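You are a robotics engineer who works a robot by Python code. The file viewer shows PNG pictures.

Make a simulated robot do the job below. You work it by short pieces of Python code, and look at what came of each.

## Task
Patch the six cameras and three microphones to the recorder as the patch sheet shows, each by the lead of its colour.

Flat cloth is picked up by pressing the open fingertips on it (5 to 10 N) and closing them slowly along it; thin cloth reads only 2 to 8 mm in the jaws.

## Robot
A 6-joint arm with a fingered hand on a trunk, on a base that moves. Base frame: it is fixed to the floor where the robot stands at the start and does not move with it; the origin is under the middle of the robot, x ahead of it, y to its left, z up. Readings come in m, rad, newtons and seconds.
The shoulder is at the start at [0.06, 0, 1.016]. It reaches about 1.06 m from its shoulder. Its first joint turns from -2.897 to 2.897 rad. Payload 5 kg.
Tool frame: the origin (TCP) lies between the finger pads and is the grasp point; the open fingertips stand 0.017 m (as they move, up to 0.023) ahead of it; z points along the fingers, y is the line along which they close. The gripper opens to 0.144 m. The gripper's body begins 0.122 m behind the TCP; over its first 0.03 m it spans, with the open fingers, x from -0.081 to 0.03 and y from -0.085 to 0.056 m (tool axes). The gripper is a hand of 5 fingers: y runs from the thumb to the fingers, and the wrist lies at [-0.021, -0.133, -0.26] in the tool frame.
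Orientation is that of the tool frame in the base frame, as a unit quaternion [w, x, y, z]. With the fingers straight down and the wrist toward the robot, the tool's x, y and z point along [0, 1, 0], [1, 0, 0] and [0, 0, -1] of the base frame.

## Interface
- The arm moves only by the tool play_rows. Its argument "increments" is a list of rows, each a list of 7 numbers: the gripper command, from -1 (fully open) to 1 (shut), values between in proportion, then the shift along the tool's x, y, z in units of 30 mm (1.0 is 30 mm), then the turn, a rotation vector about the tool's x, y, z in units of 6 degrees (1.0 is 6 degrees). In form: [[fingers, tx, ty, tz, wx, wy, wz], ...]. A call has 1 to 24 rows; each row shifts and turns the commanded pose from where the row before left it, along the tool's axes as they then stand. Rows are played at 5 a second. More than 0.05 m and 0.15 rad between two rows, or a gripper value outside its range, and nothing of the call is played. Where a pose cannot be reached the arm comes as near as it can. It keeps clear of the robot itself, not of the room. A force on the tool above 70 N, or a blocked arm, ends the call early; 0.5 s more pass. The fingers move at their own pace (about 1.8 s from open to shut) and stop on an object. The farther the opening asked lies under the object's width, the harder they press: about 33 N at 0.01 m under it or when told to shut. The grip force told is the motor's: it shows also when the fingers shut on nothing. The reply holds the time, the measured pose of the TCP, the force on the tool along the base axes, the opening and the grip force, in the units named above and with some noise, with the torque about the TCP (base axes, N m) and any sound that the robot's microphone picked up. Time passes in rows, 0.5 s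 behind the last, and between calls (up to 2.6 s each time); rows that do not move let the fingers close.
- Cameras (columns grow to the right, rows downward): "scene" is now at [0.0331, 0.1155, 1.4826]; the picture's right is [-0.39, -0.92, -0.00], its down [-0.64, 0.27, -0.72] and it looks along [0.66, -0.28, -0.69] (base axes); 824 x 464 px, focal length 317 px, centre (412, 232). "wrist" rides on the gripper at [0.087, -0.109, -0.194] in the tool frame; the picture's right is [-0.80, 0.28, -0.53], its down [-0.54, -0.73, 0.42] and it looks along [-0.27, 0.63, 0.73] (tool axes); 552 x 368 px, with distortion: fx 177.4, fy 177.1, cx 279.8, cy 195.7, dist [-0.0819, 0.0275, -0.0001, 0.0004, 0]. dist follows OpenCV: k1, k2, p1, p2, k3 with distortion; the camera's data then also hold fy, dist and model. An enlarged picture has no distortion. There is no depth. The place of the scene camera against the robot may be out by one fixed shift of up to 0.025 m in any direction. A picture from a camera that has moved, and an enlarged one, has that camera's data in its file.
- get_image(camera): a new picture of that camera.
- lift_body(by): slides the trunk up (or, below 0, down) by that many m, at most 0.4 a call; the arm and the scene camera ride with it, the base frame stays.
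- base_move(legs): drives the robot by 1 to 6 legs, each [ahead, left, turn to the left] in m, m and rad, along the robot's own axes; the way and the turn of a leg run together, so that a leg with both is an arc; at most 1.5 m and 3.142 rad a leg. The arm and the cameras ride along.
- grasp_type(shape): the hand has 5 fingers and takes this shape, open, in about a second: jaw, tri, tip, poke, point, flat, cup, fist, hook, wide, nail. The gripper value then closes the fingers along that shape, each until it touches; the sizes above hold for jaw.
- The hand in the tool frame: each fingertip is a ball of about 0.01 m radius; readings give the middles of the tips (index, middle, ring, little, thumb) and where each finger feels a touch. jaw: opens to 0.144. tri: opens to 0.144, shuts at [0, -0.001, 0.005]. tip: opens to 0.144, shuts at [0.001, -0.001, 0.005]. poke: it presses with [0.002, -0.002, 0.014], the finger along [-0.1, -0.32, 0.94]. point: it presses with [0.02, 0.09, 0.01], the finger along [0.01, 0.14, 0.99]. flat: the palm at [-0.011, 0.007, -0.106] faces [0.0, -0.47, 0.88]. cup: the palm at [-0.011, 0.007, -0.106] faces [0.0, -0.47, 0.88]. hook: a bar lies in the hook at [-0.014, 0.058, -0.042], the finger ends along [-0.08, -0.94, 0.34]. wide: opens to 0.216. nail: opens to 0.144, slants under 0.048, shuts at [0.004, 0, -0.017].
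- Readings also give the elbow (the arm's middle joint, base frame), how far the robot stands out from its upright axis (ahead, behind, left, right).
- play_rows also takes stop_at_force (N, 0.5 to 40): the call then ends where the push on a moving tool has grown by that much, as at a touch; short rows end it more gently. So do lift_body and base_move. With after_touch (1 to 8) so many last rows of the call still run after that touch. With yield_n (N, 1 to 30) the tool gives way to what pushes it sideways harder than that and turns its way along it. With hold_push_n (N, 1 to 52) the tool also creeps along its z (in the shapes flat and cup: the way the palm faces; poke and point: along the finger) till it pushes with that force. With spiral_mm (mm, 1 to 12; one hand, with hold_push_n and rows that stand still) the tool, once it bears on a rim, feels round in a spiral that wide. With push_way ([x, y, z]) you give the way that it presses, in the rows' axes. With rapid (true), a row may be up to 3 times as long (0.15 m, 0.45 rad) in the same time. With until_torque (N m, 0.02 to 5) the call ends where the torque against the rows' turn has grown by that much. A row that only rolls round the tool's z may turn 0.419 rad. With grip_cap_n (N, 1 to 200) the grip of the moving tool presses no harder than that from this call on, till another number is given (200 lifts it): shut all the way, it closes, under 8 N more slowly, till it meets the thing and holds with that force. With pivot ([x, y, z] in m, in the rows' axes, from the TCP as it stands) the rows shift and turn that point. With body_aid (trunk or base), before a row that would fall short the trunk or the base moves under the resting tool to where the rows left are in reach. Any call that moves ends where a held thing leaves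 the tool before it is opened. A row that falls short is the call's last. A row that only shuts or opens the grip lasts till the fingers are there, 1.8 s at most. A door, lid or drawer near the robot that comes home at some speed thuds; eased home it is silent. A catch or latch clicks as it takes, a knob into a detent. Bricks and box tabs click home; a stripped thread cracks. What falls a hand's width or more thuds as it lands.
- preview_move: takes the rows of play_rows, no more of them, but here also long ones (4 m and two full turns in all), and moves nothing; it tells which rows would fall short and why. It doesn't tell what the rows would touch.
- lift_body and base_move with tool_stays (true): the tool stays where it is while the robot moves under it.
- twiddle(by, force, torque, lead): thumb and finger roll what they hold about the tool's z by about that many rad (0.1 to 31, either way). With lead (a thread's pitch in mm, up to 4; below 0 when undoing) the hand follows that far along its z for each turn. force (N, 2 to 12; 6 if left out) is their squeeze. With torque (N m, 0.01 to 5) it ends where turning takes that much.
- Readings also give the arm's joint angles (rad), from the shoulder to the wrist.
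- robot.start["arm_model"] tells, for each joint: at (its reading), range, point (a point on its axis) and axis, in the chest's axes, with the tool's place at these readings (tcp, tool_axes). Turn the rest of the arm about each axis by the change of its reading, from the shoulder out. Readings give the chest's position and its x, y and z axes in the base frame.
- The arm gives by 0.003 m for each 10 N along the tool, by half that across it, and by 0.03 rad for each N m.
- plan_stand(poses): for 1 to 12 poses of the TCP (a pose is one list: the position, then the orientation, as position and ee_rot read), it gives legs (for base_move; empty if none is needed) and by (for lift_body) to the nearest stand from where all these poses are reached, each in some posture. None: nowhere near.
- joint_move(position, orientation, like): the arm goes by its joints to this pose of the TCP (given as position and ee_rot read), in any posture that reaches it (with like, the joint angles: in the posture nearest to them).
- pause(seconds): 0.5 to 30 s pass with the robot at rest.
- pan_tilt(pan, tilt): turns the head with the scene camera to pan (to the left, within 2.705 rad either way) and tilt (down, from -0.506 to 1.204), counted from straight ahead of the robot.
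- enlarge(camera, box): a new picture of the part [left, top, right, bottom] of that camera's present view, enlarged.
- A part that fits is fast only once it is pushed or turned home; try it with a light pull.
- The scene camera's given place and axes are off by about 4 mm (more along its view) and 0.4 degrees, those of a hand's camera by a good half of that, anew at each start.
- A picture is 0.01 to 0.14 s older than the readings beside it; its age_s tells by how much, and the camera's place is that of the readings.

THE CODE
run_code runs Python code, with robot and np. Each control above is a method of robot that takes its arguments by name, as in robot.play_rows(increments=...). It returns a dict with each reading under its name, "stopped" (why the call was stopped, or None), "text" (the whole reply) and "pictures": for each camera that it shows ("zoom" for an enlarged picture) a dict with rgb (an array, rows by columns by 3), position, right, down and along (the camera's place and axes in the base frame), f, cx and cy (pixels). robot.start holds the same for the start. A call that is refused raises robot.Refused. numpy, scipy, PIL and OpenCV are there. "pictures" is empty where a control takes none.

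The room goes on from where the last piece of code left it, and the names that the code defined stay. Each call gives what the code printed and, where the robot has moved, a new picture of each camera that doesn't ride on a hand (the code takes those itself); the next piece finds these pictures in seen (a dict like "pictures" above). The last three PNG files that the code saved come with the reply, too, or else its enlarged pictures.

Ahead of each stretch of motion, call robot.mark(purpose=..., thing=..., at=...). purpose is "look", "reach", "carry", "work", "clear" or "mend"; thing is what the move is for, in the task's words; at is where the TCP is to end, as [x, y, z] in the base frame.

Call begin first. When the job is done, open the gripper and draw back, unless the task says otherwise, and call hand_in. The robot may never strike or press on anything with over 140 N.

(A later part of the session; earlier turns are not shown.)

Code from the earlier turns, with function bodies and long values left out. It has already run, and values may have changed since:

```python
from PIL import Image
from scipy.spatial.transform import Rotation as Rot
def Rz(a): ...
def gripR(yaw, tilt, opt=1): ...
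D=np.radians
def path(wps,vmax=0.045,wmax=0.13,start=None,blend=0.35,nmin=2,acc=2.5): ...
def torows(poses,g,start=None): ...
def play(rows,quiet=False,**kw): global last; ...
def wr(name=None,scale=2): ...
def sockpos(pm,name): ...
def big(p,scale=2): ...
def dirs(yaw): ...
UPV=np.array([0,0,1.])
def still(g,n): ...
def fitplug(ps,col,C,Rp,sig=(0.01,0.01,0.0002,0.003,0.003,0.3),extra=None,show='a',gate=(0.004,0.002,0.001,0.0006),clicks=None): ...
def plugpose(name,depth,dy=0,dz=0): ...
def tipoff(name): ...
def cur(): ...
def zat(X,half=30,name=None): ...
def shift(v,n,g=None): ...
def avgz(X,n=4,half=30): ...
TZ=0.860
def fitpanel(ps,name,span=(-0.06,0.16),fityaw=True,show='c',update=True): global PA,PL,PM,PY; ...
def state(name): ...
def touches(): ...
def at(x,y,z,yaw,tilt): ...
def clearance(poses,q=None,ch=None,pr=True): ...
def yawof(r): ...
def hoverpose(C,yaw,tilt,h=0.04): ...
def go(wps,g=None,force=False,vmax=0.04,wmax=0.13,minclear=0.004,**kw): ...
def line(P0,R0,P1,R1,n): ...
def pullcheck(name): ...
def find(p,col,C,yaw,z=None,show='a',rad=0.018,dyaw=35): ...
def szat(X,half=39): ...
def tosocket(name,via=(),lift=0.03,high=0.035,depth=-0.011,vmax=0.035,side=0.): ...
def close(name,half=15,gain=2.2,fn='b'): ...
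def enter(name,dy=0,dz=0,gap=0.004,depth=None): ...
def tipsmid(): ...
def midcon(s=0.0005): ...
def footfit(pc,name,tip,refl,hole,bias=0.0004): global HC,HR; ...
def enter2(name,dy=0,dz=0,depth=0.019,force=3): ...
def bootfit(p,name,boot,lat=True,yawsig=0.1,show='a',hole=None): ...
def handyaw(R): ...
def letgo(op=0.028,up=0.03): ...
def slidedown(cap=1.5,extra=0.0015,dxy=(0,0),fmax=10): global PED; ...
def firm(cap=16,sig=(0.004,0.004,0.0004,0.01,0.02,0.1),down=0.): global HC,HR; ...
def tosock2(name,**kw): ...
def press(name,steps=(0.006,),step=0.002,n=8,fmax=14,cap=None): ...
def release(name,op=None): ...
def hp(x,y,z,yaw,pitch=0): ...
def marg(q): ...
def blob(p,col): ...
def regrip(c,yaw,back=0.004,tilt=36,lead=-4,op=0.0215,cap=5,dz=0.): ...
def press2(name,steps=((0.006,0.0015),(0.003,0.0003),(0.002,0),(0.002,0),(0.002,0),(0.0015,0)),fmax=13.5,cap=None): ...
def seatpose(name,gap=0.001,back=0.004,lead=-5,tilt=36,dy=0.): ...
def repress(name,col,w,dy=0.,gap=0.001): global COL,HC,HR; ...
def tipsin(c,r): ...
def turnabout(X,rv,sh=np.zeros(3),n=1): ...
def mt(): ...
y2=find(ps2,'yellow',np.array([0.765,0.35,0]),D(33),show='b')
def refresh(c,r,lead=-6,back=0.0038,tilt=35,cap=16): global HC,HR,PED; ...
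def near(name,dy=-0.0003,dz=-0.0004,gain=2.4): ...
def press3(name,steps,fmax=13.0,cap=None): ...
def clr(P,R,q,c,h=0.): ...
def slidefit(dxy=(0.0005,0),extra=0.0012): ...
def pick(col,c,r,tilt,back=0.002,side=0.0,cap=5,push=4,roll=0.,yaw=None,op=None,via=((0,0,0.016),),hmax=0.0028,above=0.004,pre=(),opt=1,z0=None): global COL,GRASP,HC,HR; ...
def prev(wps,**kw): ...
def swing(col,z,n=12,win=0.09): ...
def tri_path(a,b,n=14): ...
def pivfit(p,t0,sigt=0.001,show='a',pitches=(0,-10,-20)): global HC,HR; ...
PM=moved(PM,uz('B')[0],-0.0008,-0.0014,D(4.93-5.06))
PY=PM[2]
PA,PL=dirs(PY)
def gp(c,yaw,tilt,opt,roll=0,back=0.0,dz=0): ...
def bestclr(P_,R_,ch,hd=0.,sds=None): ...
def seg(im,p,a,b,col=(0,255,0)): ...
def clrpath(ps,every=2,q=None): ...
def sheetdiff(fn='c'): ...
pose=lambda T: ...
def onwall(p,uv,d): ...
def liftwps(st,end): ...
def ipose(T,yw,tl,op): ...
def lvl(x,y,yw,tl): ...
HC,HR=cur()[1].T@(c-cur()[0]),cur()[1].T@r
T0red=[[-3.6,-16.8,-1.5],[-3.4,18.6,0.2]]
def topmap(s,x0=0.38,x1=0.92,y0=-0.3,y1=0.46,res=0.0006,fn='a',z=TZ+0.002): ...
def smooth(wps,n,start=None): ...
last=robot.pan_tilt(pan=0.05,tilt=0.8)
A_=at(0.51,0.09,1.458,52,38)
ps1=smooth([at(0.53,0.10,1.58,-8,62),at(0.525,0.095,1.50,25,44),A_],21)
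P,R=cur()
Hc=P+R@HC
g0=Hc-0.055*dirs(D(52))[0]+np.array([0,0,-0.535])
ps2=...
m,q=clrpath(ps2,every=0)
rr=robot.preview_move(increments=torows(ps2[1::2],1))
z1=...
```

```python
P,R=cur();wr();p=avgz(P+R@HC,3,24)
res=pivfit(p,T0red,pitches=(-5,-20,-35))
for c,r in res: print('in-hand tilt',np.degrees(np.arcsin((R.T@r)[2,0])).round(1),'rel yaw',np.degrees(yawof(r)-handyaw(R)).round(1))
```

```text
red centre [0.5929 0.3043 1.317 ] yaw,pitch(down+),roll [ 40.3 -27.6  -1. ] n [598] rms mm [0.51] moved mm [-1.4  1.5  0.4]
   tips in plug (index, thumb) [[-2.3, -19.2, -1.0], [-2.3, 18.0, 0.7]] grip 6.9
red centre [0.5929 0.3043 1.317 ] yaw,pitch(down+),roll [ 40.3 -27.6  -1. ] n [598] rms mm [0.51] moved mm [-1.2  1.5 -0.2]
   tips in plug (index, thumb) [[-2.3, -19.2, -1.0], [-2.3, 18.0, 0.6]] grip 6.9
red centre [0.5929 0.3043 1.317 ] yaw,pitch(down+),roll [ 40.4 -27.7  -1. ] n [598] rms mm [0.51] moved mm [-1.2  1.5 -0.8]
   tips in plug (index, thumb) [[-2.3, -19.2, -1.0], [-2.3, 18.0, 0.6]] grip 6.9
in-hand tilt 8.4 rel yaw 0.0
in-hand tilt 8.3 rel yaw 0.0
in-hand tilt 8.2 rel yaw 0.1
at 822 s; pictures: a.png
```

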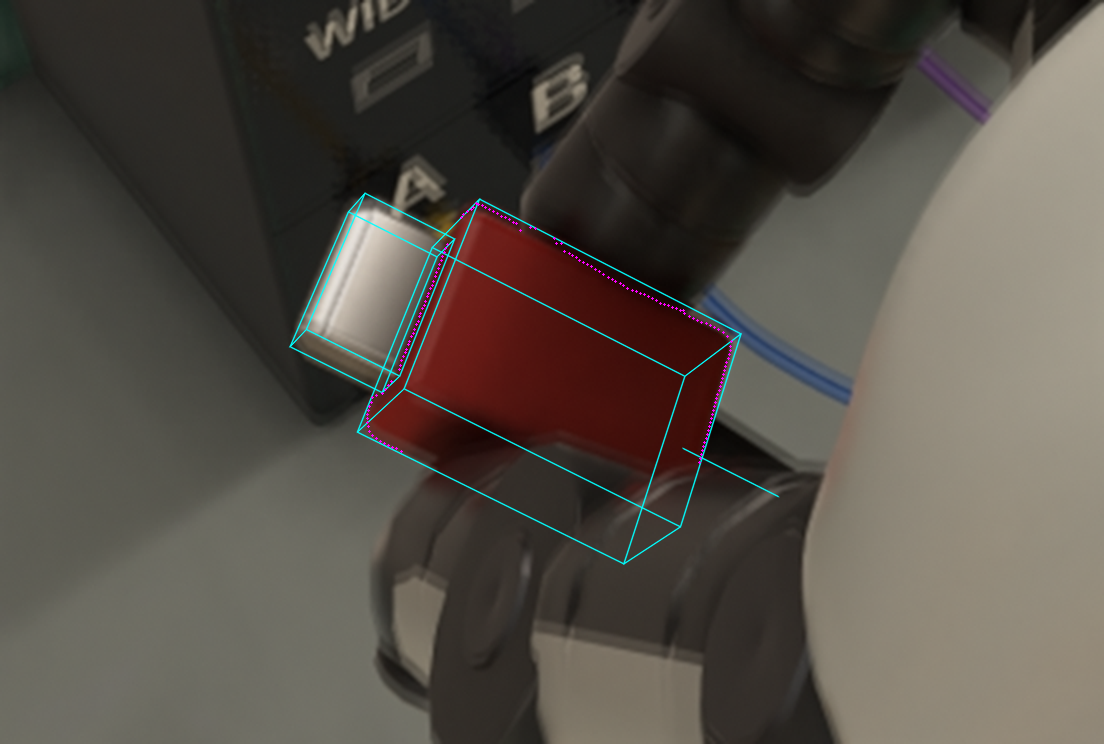

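```python
c,r=res[0];P,R=cur();HC,HR=R.T@(c-P),R.T@r
robot.mark(purpose='carry',thing='red plug, levelled on the flat yellow plug',at=[0.76,0.344,0.885])
r_=go([at(0.625,0.335,1.235,32,33)],vmax=0.022,quiet=True)
last=robot.lift_body(by=-0.16);print(last['stopped'],last['position'],last['chest position'])
yy=yawof(y2[1]);hv=hoverpose(y2[0],yy,D(26),0.045)
r_=go([at(0.69,0.34,0.98,28,28),hv],vmax=0.026);wr();wr()
p=zat(y2[0]+0.012*UPV,38);y2=find(p,'yellow',y2[0],yy,rad=0.012,dyaw=20,show='a')
```

```text
ikerr 0.0000 maxdj 0.13 q [-0.61 -0.26  0.    2.15 -0.93  0.75  1.67] j2min -0.43 {}
None [0.6257, 0.3345, 1.0758] [0.0229, 0.3201, 1.0173]
ikerr 0.0000 maxdj 0.07 q [-0.64  0.27  0.    1.91 -1.2   0.73  2.04] j2min -0.24 {}
t 829.9 | position [0.7362, 0.3463, 0.9207] | ee_rot [-0.053, 0.947, 0.225, 0.221] | ft_force [-0.6, 0.7, -0.4] | ft_torque [-0.02, -0.01, -0.01] | opening 0.0148 | finger_force 6.1 | joint angles [-0.641, 0.269, 0.0, 1.913, -1.208, 0.724, 2.053]
   > touch: [[0.0009, 0.0097, 0.0053], -, -, -, [0.0009, -0.0101, 0.0045]]
   > joints allow a turn about the tool's z of: [2.793, -0.524]
   tips [0.0014, 0.0182, 0.0058] [0.0016, -0.019, 0.0048] stopped: None
   coarse score 0.22 moved mm [2. 1. 0.]
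yellow centre [0.7644 0.3449 0.866 ] yaw,pitch(down+),roll [28.7  0.  -0. ] n [216] rms mm [0.06] moved mm [-0.1 -0.9 -0. ]
at 830 s; pictures: scene, a.png
```

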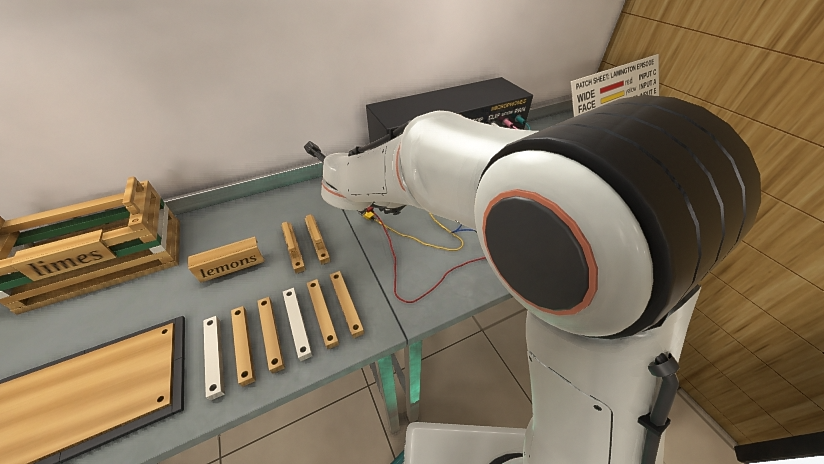

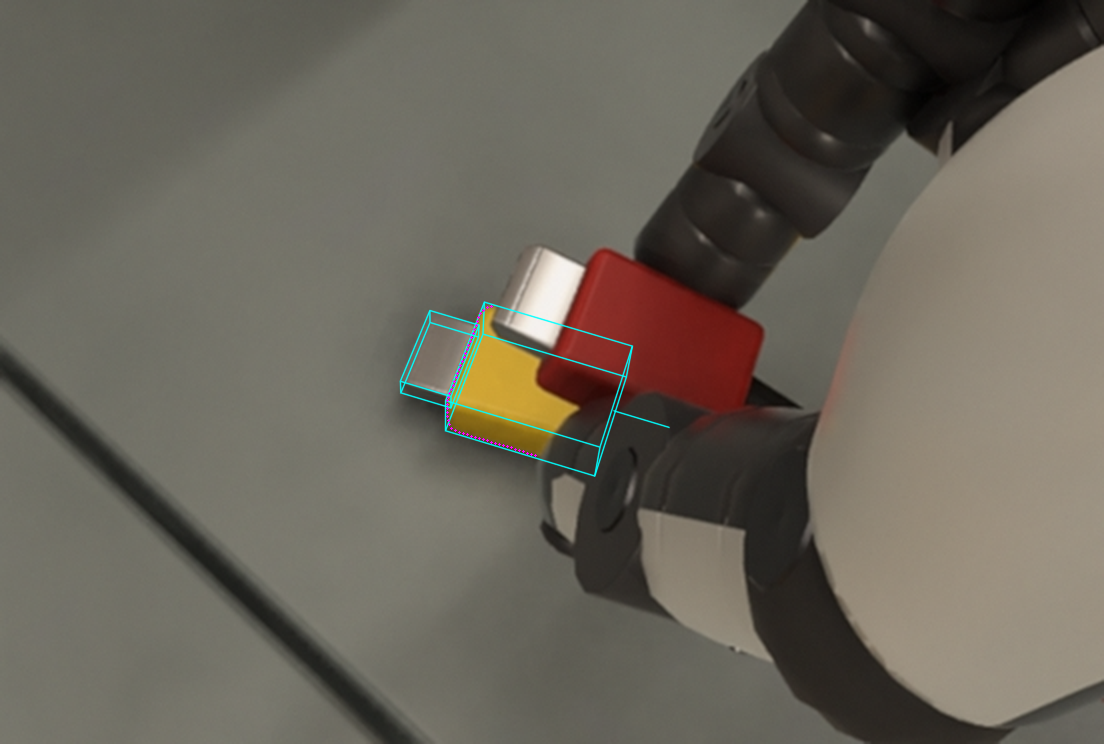

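```python
py=yawof(y2[1]);pa,pl=dirs(py);Cp=np.r_[y2[0][:2],TZ+0.018]+0.003*pa;PED=(Cp,py)
P,R=cur();TM=R.T@(tipsmid()-P);TM=np.array([0.001,-0.0005,0.005])
def tpose(X,yw,tl): Rg=gripR(yw,tl);return (X-Rg@TM,Rg)
X=Cp-0.0028*pa+0.0006*pl
ps=path([tpose(X+0.02*UPV-0.002*pa,py-D(1),D(24)),tpose(X+0.007*UPV,py-D(1),D(24))],vmax=0.014);clearance(ps)
play(torows(ps,1),quiet=True);touches();P,R=cur();err=X+0.007*UPV-tipsmid();print('err',(err*1000).round(1))
e=np.r_[err[:2]*(np.linalg.norm(err[:2])>0.0012),0]
X0=P+R@TM
ps=[tpose(X0+e-UPV*(X0[2]-X[2]+0.0008)*u,py-D(1),D(24+11*v)) for u,v in((0.35,0.0),(0.65,0.15),(0.85,0.5),(0.95,0.85),(1,1))]
robot.mark(purpose='work',thing='red plug, levelled in the grip',at=list(map(float,ps[-1][0])))
r_=play(torows(ps,1)+still(1,1),quiet=True);touches();print(last['ft_force'],last['finger_force'])
wr();wr();p=avgz(Cp+0.006*pa,2,26);P,R=cur();m=tipsmid()
c,r=fitplug(p,'red',np.r_[(m+0.003*pa)[:2],Cp[2]],Rz(py),sig=(0.004,0.003,0.0006,0.03,0.08,0.1),extra=midcon(0.001),gate=(0.003,0.0015,0.0007),show='a');tipsin(c,r)
```

```text
ikerr 0.0000 maxdj 0.04 q [-0.62  0.38  0.    1.82 -1.2   0.71  2.02] j2min 0.28 {'table': (0.032, 'iDIP', 4)}
   tips [[0.7743, 0.3289, 0.8835], [0.7569, 0.3618, 0.8844]] touch [(0, [0.7702, 0.3355, 0.8835]), (4, [0.7603, 0.354, 0.8844])]
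err [-1.3  0.2  1.1]
   tips [[0.7723, 0.3324, 0.8794], [0.755, 0.3626, 0.8803]] touch [(0, [0.7688, 0.3379, 0.8809]), (4, [0.7589, 0.3549, 0.8792])]
[-0.1, -0.5, 3.1] 14.0
red centre [0.766  0.3471 0.8799] yaw,pitch(down+),roll [27.3 -4.4 -0.1] n [642] rms mm [0.19] moved mm [-0.8 -1.6  1.9]
   tips in plug (index, thumb) [[-1.5, -15.8, -0.2], [-2.9, 18.9, 0.8]] grip 14.0
at 833 s; pictures: scene, a.png
```

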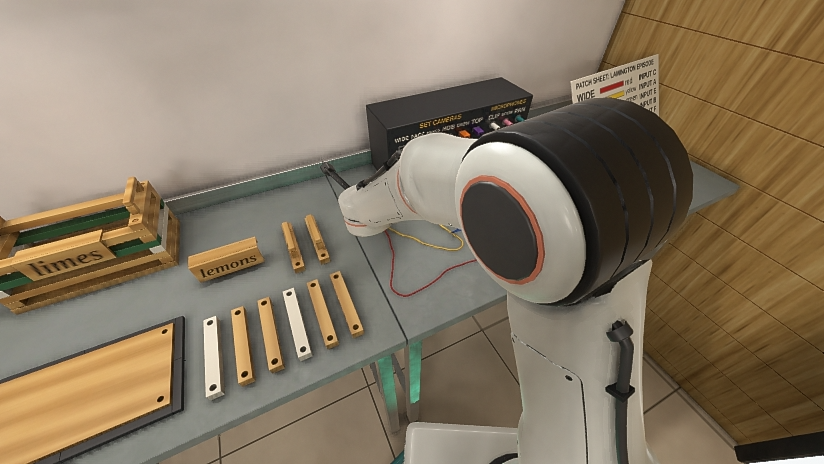

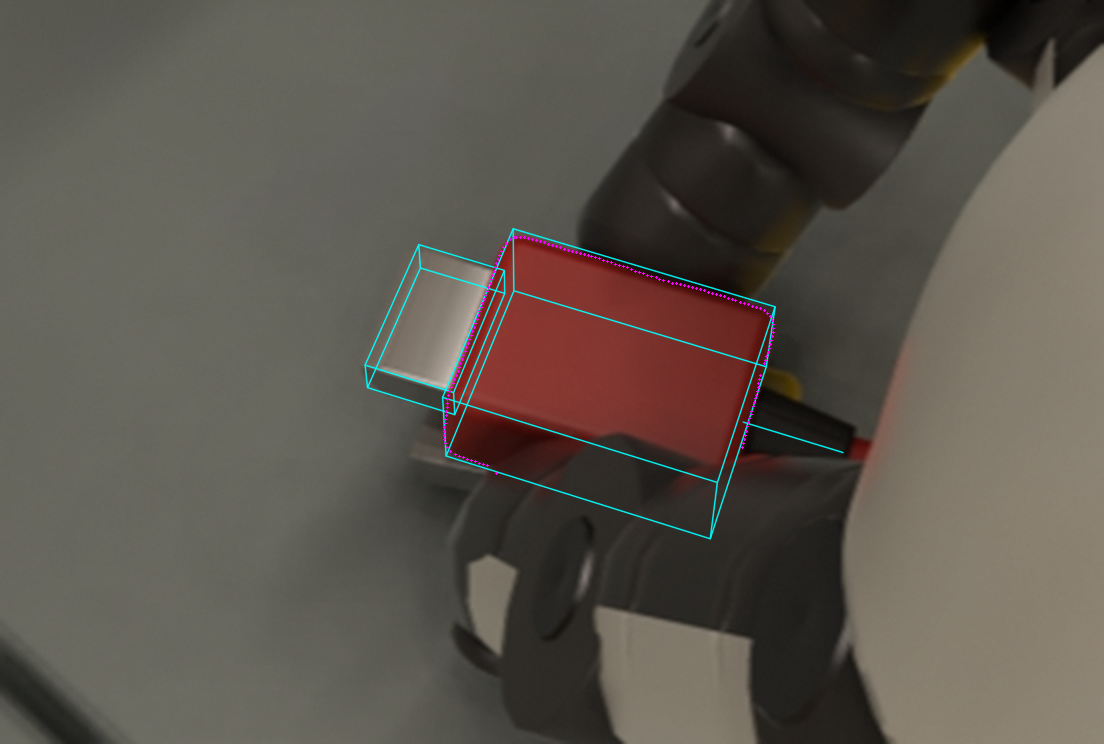

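```python
r_=play(shift(-UPV*0.0018,1)+still(1,1),quiet=True);touches();print(last['ft_force'],last['finger_force'])
wr();wr();p=avgz(Cp+0.006*pa,3,26);P,R=cur();m=tipsmid()
c,r=fitplug(p,'red',np.r_[(m+0.003*pa)[:2],Cp[2]+0.0003],Rz(py),sig=(0.004,0.003,0.0005,0.03,0.04,0.1),extra=midcon(0.001),gate=(0.003,0.0015,0.0007),show='a');tipsin(c,r)
HC,HR=R.T@(c-P),R.T@r;print('in-hand tilt',np.degrees(np.arcsin(HR[2,0])).round(1))
```

```text
tips [[0.7734, 0.33, 0.8786], [0.7564, 0.3612, 0.8787]] touch [(0, [0.7703, 0.3363, 0.879]), (4, [0.7605, 0.3531, 0.8784])]
[-0.7, 0.7, 6.1] 13.8
red centre [0.7675 0.3473 0.8791] yaw,pitch(down+),roll [27.3 -3.6 -0.3] n [628] rms mm [0.17] moved mm [ 0.  -0.7  0.8]
   tips in plug (index, thumb) [[-2.6, -17.1, -0.2], [-3.4, 18.4, 0.2]] grip 13.8
in-hand tilt 31.5
at 833 s; pictures: scene, a.png
```

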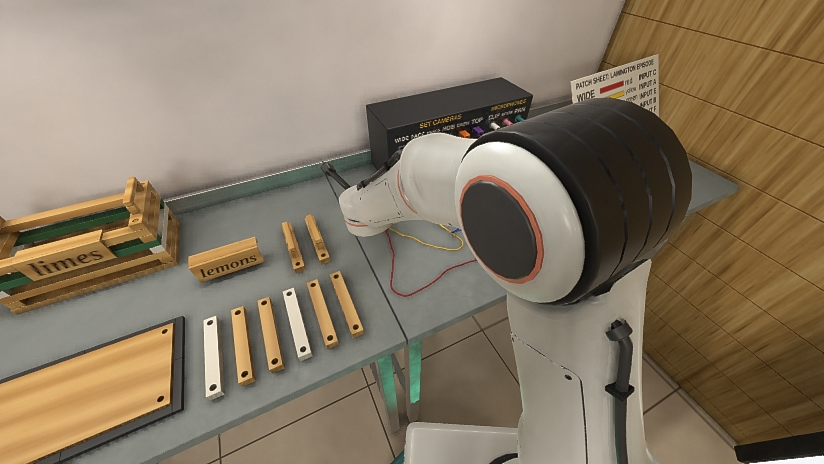

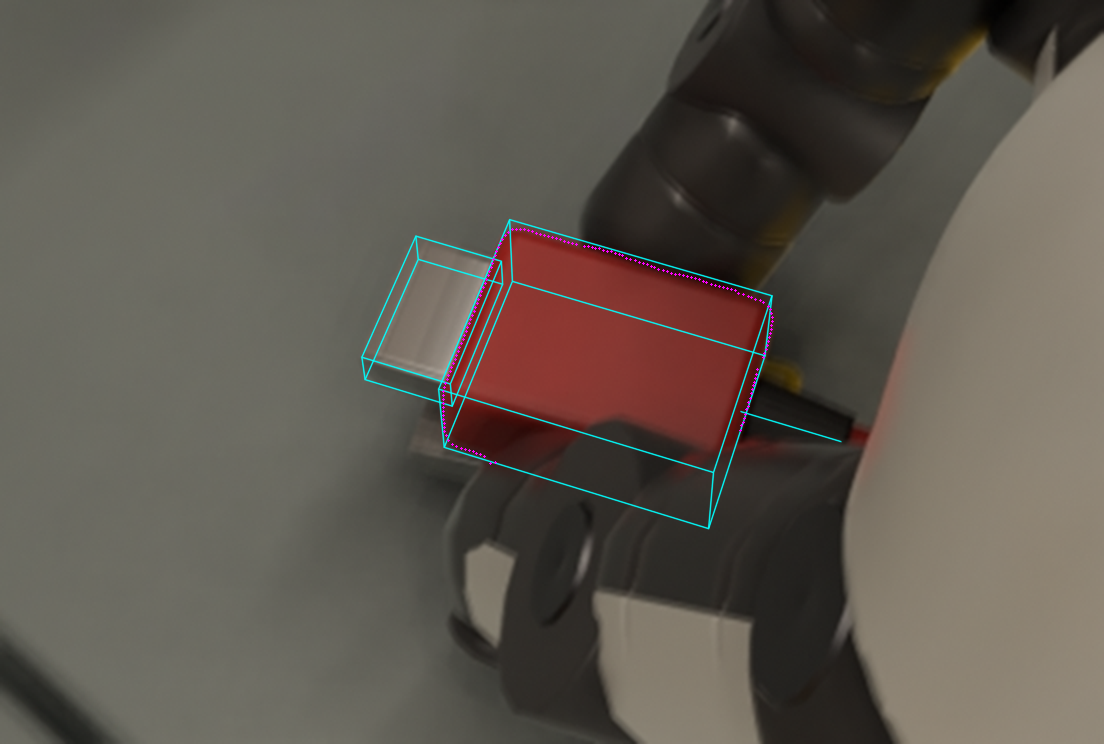

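```python
T0red=[[-2.6,-17.1,-0.4],[-3.4,18.4,0.1]]
p,c,r=tosocket('C',lift=0.05,via=[hp(0.77,0.23,0.975,14)],high=0.045,depth=-0.008,vmax=0.03)
res=pivfit(p,T0red,pitches=(0,),show='b');c,r=res[0];P,R=cur();HC,HR=R.T@(c-P),R.T@r;print(tipoff('C').round(1),Rot.from_matrix(Rz(PY).T@r).as_euler('ZYX',degrees=True).round(1),last['finger_force'])
```

```text
ikerr 0.0000 maxdj 0.12 q [-0.3   0.52  0.    1.59 -1.19  0.73  2.08] j2min 0.24 {'panel': (0.024, 'itip', 13), 'table': (0.036, 'iDIP', 0)}
None
pinch-socket [-35.4   1.3  -4.3] F [-0.4 -0.1  0.1] T [0.03, -0.03, 0.0] grip 6.3 op 0.0155 tips [0.0004 0.0189 0.0055] [ 0.0011 -0.018   0.004 ] []
panel fit at C back 0.6 left 1.0 mm, yaw 5.06 deg, corr 0.63
tip-socket mm [-9.6 -0.7 -4.3]
red centre [0.828  0.1122 0.9114] yaw,pitch(down+),roll [ 3.1 -5.4  2.2] n [494] rms mm [0.25] moved mm [-0.1  0.6 -0. ]
   tips in plug (index, thumb) [[-2.1, -18.5, -0.1], [-3.7, 18.4, 0.5]] grip 6.3
[-10.6  -2.   -2.3] [-2.  -5.4  2.2] 6.3
at 836 s; pictures: scene, c.png, a.png, b.png
```

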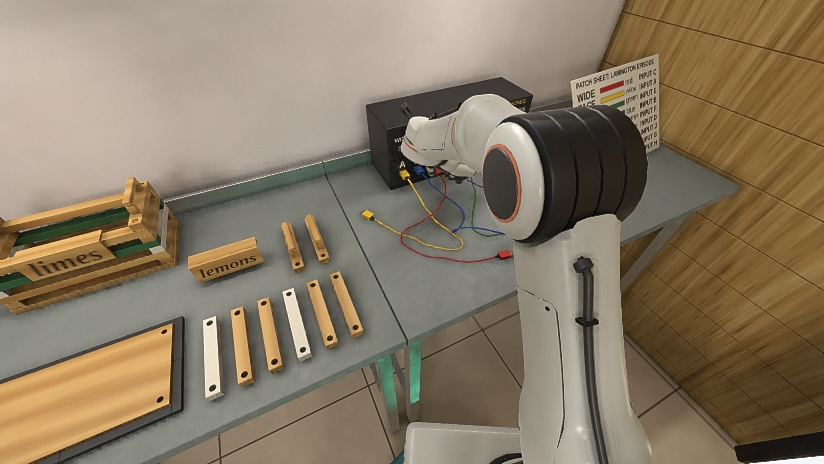

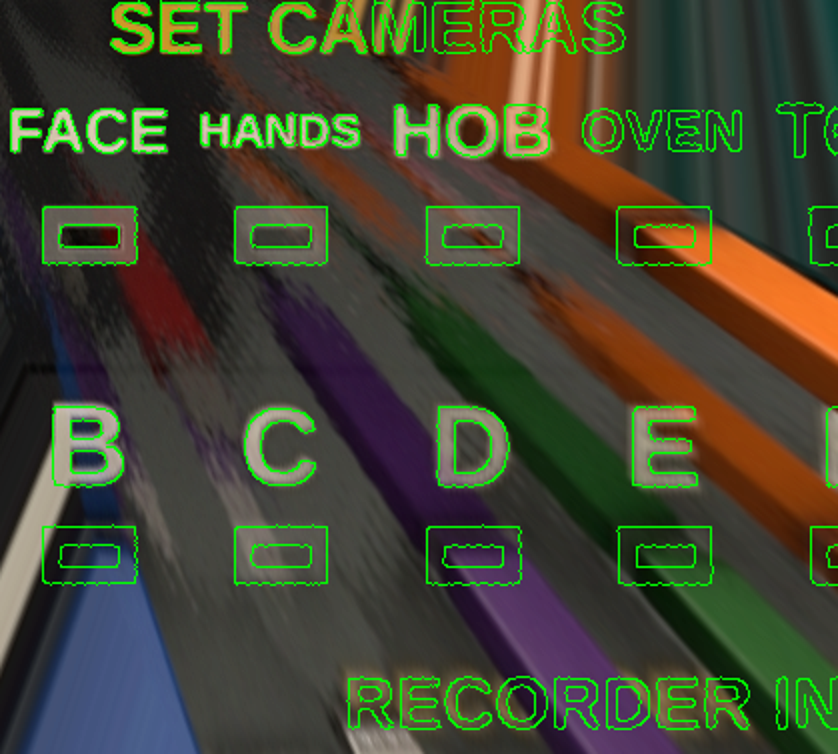

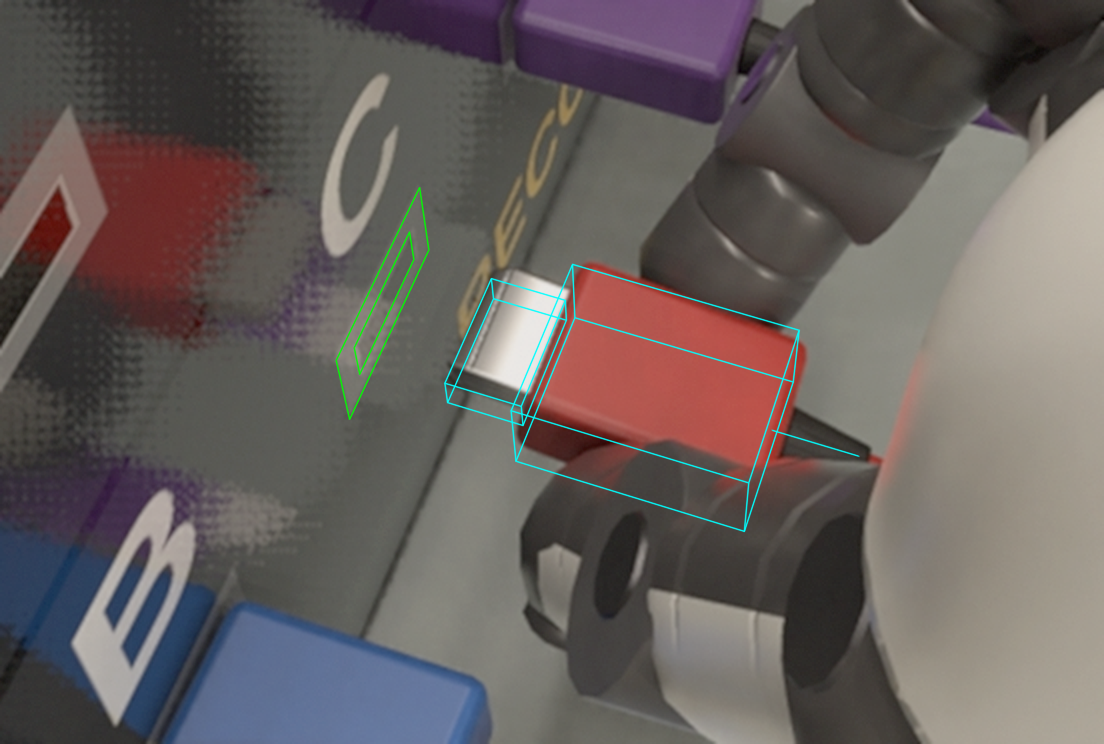

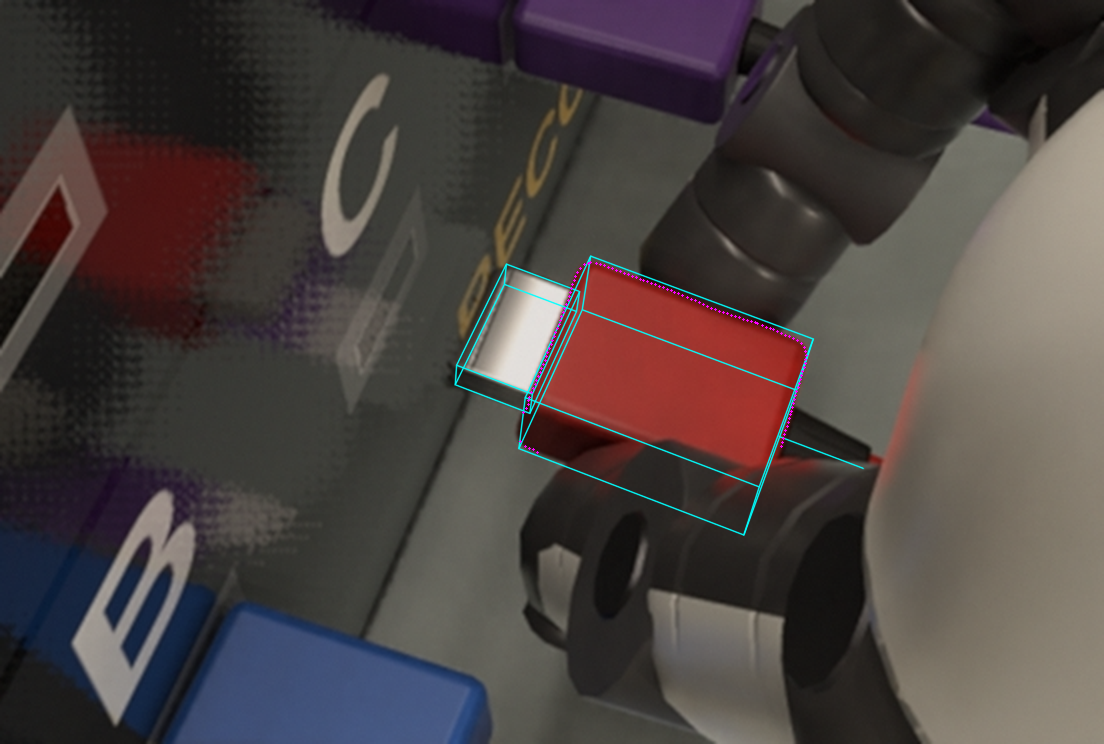

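```python
pc=near('C')
p=avgz(sockpos(PM,'C')-0.014*PA,3,26);res=pivfit(p,T0red,pitches=(0,),show='a');c,r=res[0];P,R=cur();HC,HR=R.T@(c-P),R.T@r
pz=avgz(sockpos(PM,'C')+0.04*UPV-0.025*PL,3,62);pm=fitpanel(pz,'C',span=(-0.07,0.14),show='c',update=False)
print(tipoff('C').round(1),Rot.from_matrix(Rz(PY).T@r).as_euler('ZYX',degrees=True).round(1),last['finger_force'])
```

```text
[-2.7 -1.4  0. ] 6.1
red centre [0.8361 0.1134 0.9163] yaw,pitch(down+),roll [ 6.6 -4.3 -0.9] n [621] rms mm [0.22] moved mm [-0.2  0.2  0.3]
   tips in plug (index, thumb) [[-2.8, -18.9, -0.4], [-2.9, 19.6, 0.1]] grip 6.1
panel fit at C back 0.9 left -1.1 mm, yaw 5.04 deg, corr 0.50
[-2.4 -0.1  2.3] [ 1.5 -4.3 -0.9] 6.1
at 837 s; pictures: scene, b.png, a.png, c.png
```

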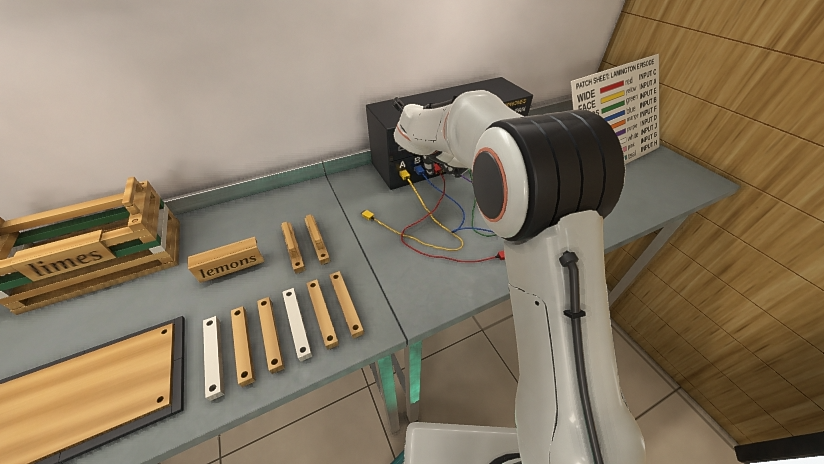

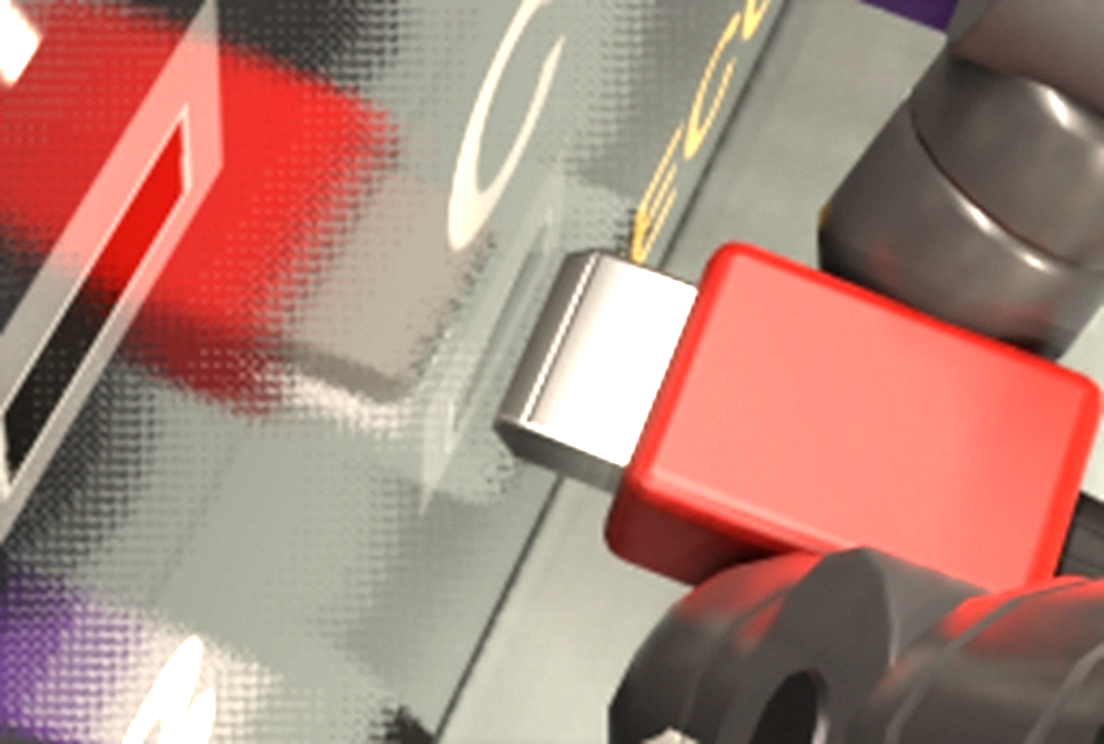

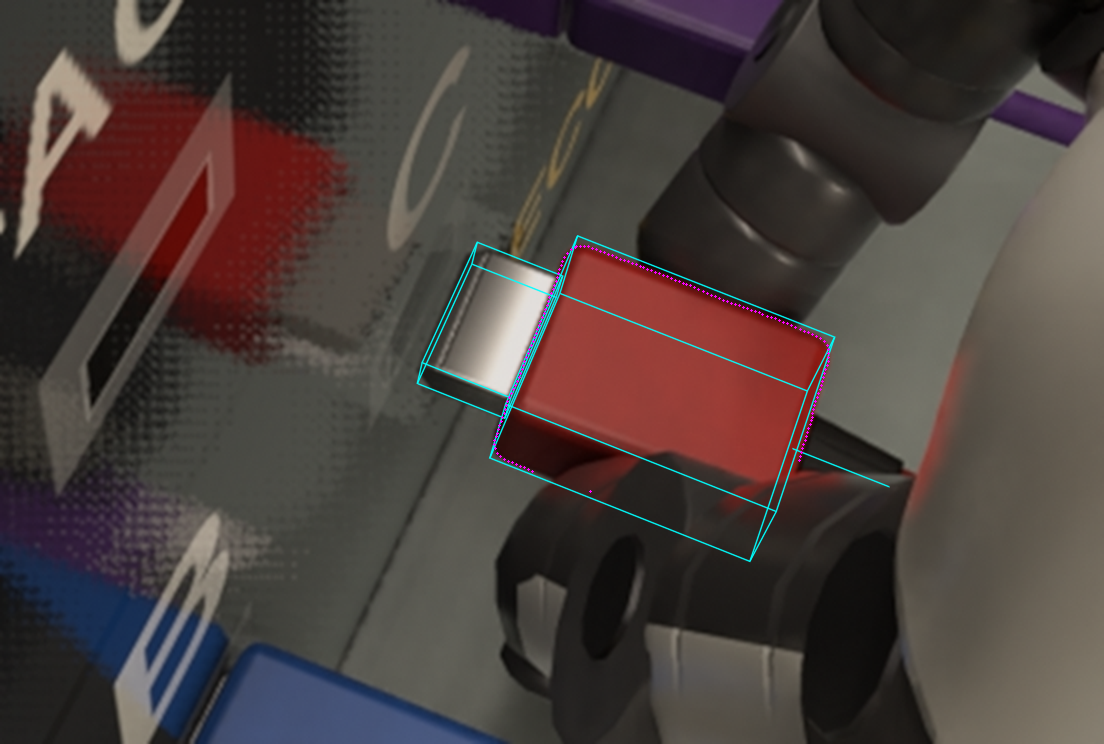

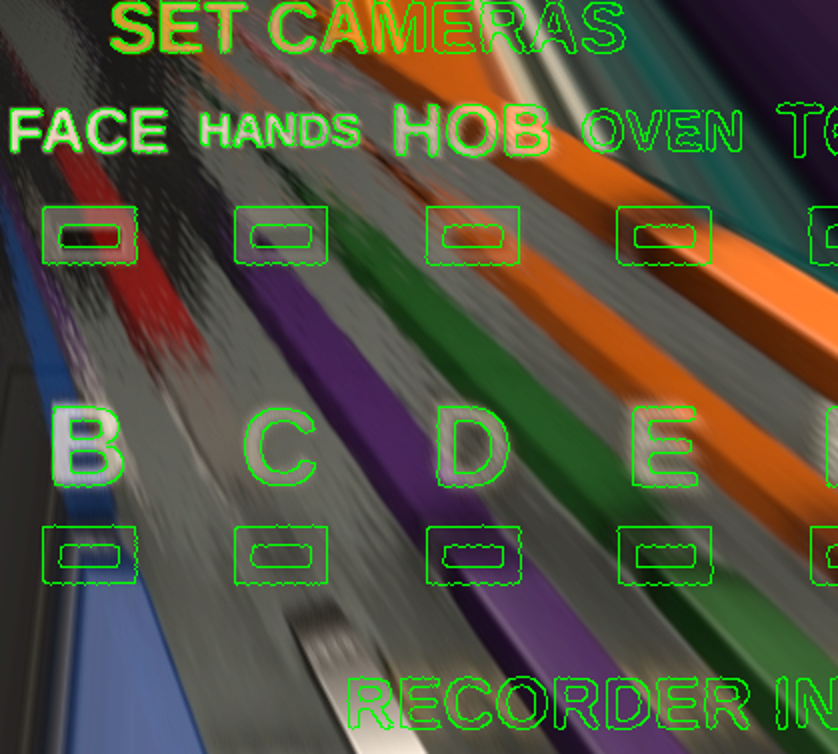

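```python
PM=pm;PY=PM[2];PA,PL=dirs(PY);print(tipoff('C').round(1))
tp=plugpose('C',-0.003,-0.0002,-0.0003);ps=line(*cur(),*tp,2);clearance(ps+[plugpose('C',0.009)])
play(torows(ps,1),quiet=True);t=tipoff('C');print(t.round(1))
r_=enter('C',-np.clip(t[1]+0.2,-1,1)*0.0005,-np.clip(t[2]+0.3,-1,1)*0.0005,gap=0.003)
press3('C',((0.005,0.0005),),cap=16)
```

```text
[-3.3  1.   2.3]
ikerr 0.0000 maxdj 0.08 q [-0.32  0.65  0.    1.32 -1.06  0.98  1.68] j2min 0.59 {'panel': (0.005, 'itip', 2)}
[-3.8 -2.1 -0.7]
False [ 1.6  0.2 -1.3]
pinch-socket [-23.9   1.5  -1.3] F [-4.1 -0.3  0.2] T [0.0, 0.04, -0.02] grip 11.7 op 0.0147 tips [0.0004 0.0189 0.0055] [ 0.0001 -0.0172  0.0052] []
pinch-socket [-21.6  -0.   -0.2] F [-8.8 -1.  -0.4] T [0.02, 0.05, -0.02] grip 16.4 op 0.0141 tips [0.0004 0.0189 0.0055] [-0.0007 -0.0176  0.0043] []
NO SNAP [ 3.8 -1.4 -0.3]
at 841 s; pictures: scene
```

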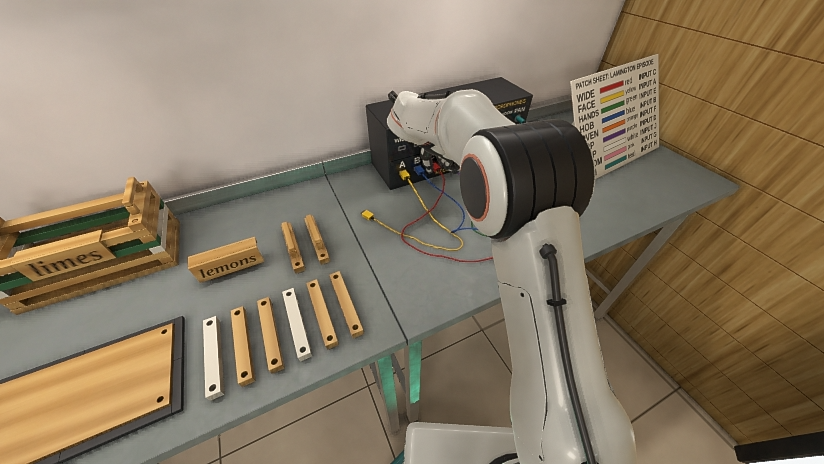

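```python
for i in range(2): wr()
pc=close('C',half=20,gain=1.6,fn='a')
ok=press3('C',((0.0035,0.0002),(0.003,0.0),(0.002,0)),fmax=14.5)
for i in range(2): wr()
pc=close('C',half=20,gain=1.6,fn='b')
```

```text
pinch-socket [-17.4  -0.4  -2.2] F [-12.4  -3.1   0.7] T [0.0, 0.02, -0.06] grip 15.7 op 0.0141 tips [0.0004 0.0189 0.0055] [-0.0022 -0.0174  0.0035] []
pinch-socket [-15.5   0.5  -1.9] F [-13.2  -2.2   0.8] T [-0.02, 0.02, -0.05] grip 16.4 op 0.0142 tips [0.0004 0.0189 0.0055] [-0.0007 -0.0176  0.0041] ['heard: snap']
snap [ 9.9 -0.8 -2. ]
at 842 s; pictures: scene, a.png, b.png
```

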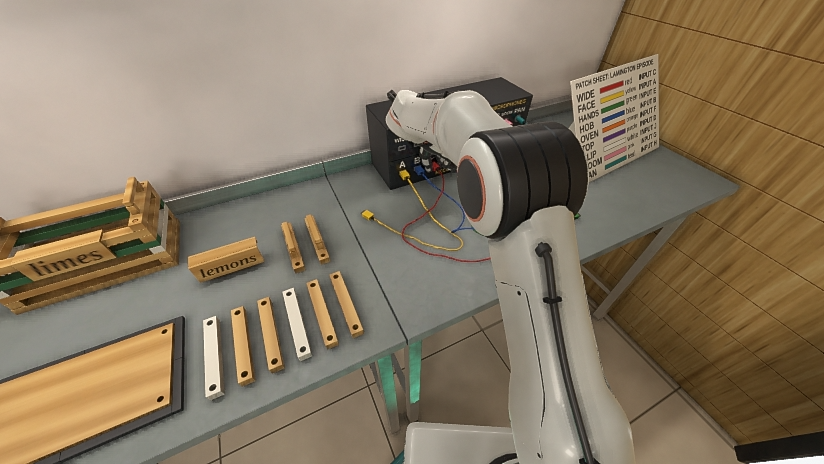

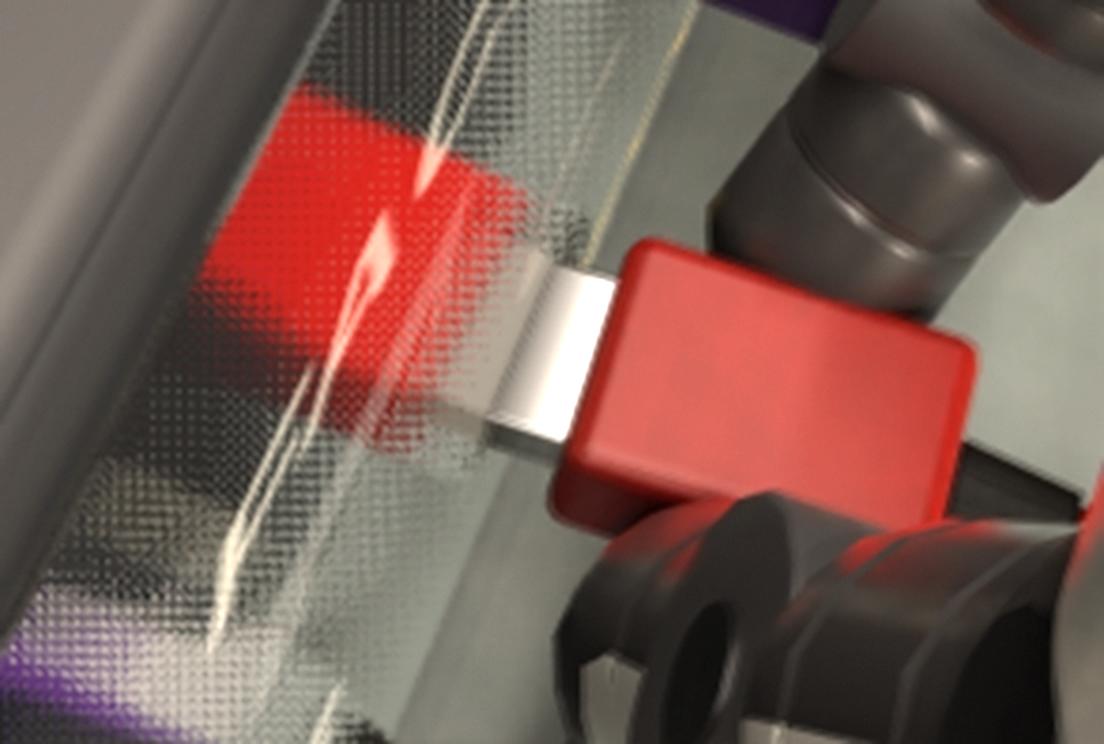

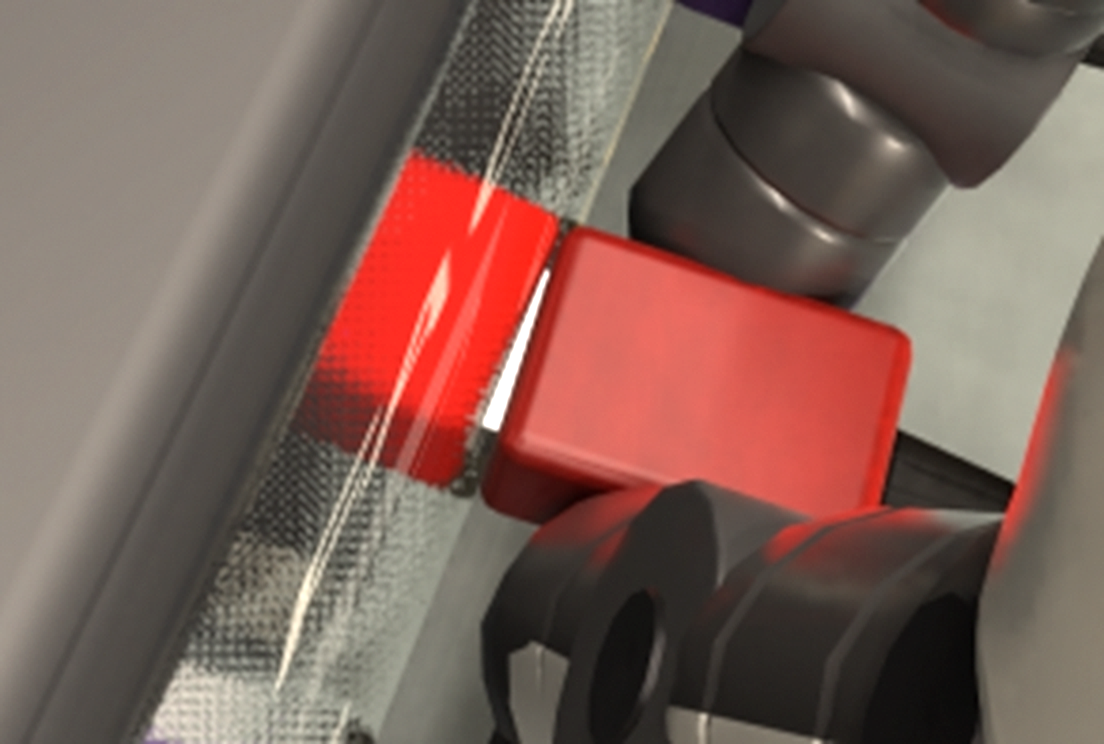

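```python
play(turnabout(tipsmid(),np.array([0,0,-D(2)]),PA*0.0015,1)+still(1,1),quiet=True);state('C')
print(pullcheck('C'));print(tipoff('C').round(1))
for i in range(2): wr()
pc=close('C',half=20,gain=1.6,fn='b')
```

```text
pinch-socket [-15.1   1.1  -0.8] F [-14.1   1.5   1.2] T [-0.01, 0.03, -0.04] grip 15.8 op 0.0142 tips [0.0004 0.0189 0.0055] [-0.0007 -0.0176  0.0041] []
pinch-socket [-16.6   2.5  -0.2] F [ 1.3 -0.3 -1.2] T [0.0, -0.01, 0.07] grip 16.1 op 0.0142 tips [0.0009 0.0179 0.0055] [ 0.0021 -0.018   0.0039] []
pinch-socket [-17.9   2.3   0. ] F [ 2.  -0.4 -2.5] T [-0.04, 0.01, 0.04] grip 15.9 op 0.0142 tips [0.0009 0.0179 0.0055] [ 0.0024 -0.0178  0.0053] []
True
[7.5 0.3 0. ]
at 844 s; pictures: scene, b.png
```

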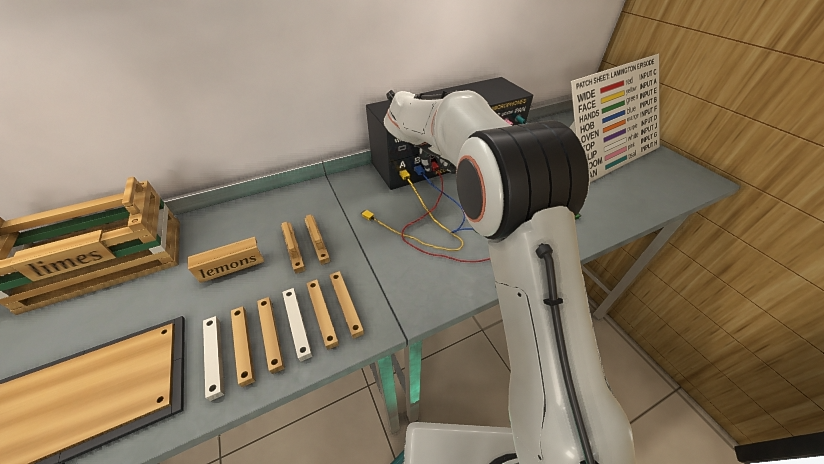

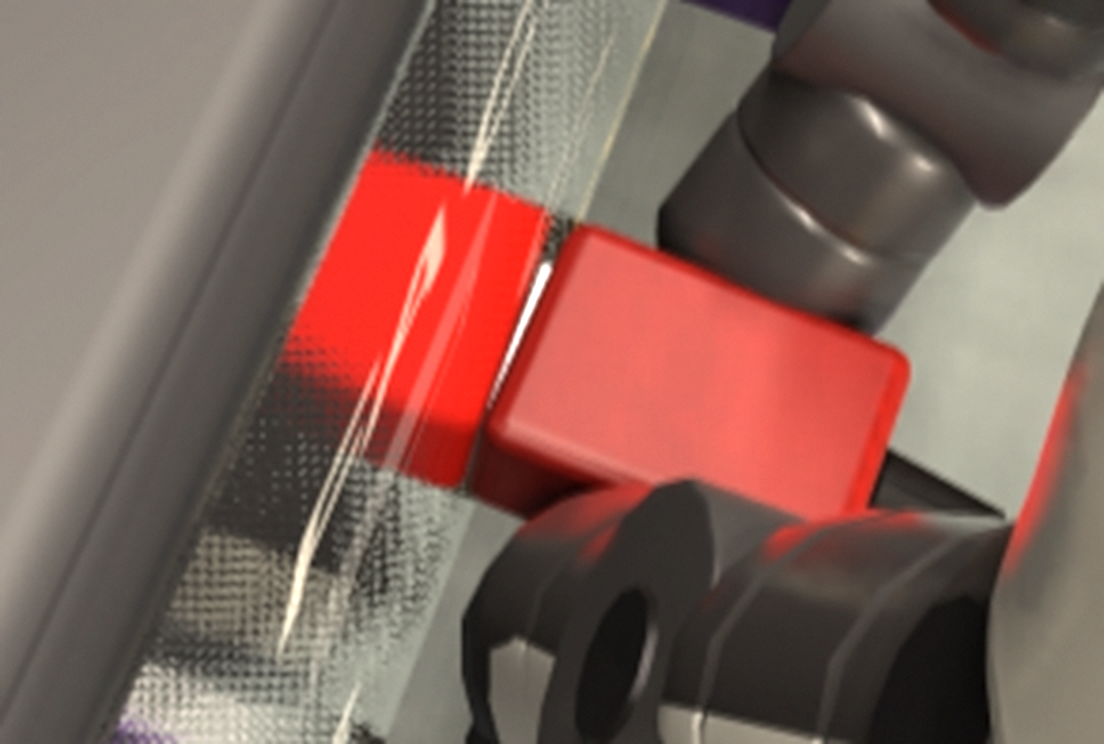

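```python
w=release('C',op=0.026)
r_=go([(w[0]-0.004*PA,w[1])],vmax=0.018,quiet=True)
for i in range(3): wr()
p=avgz(sockpos(PM,'C')-0.008*PA,3,34);Image.fromarray(np.clip(big(p)*1.6,0,255).astype(np.uint8)).save('a.png')
z1=szat(np.array([0.55,0.15,0.87]),50);Image.fromarray(big(z1)).resize((1236,696)).save('b.png')
```

```text
ikerr 0.0000 maxdj 0.03 q [-0.33  0.57  0.    1.35 -1.07  1.06  1.66] j2min 0.57 {'panel': (0.01, 'ttip', 0)}
at 847 s; pictures: scene, a.png, b.png
```

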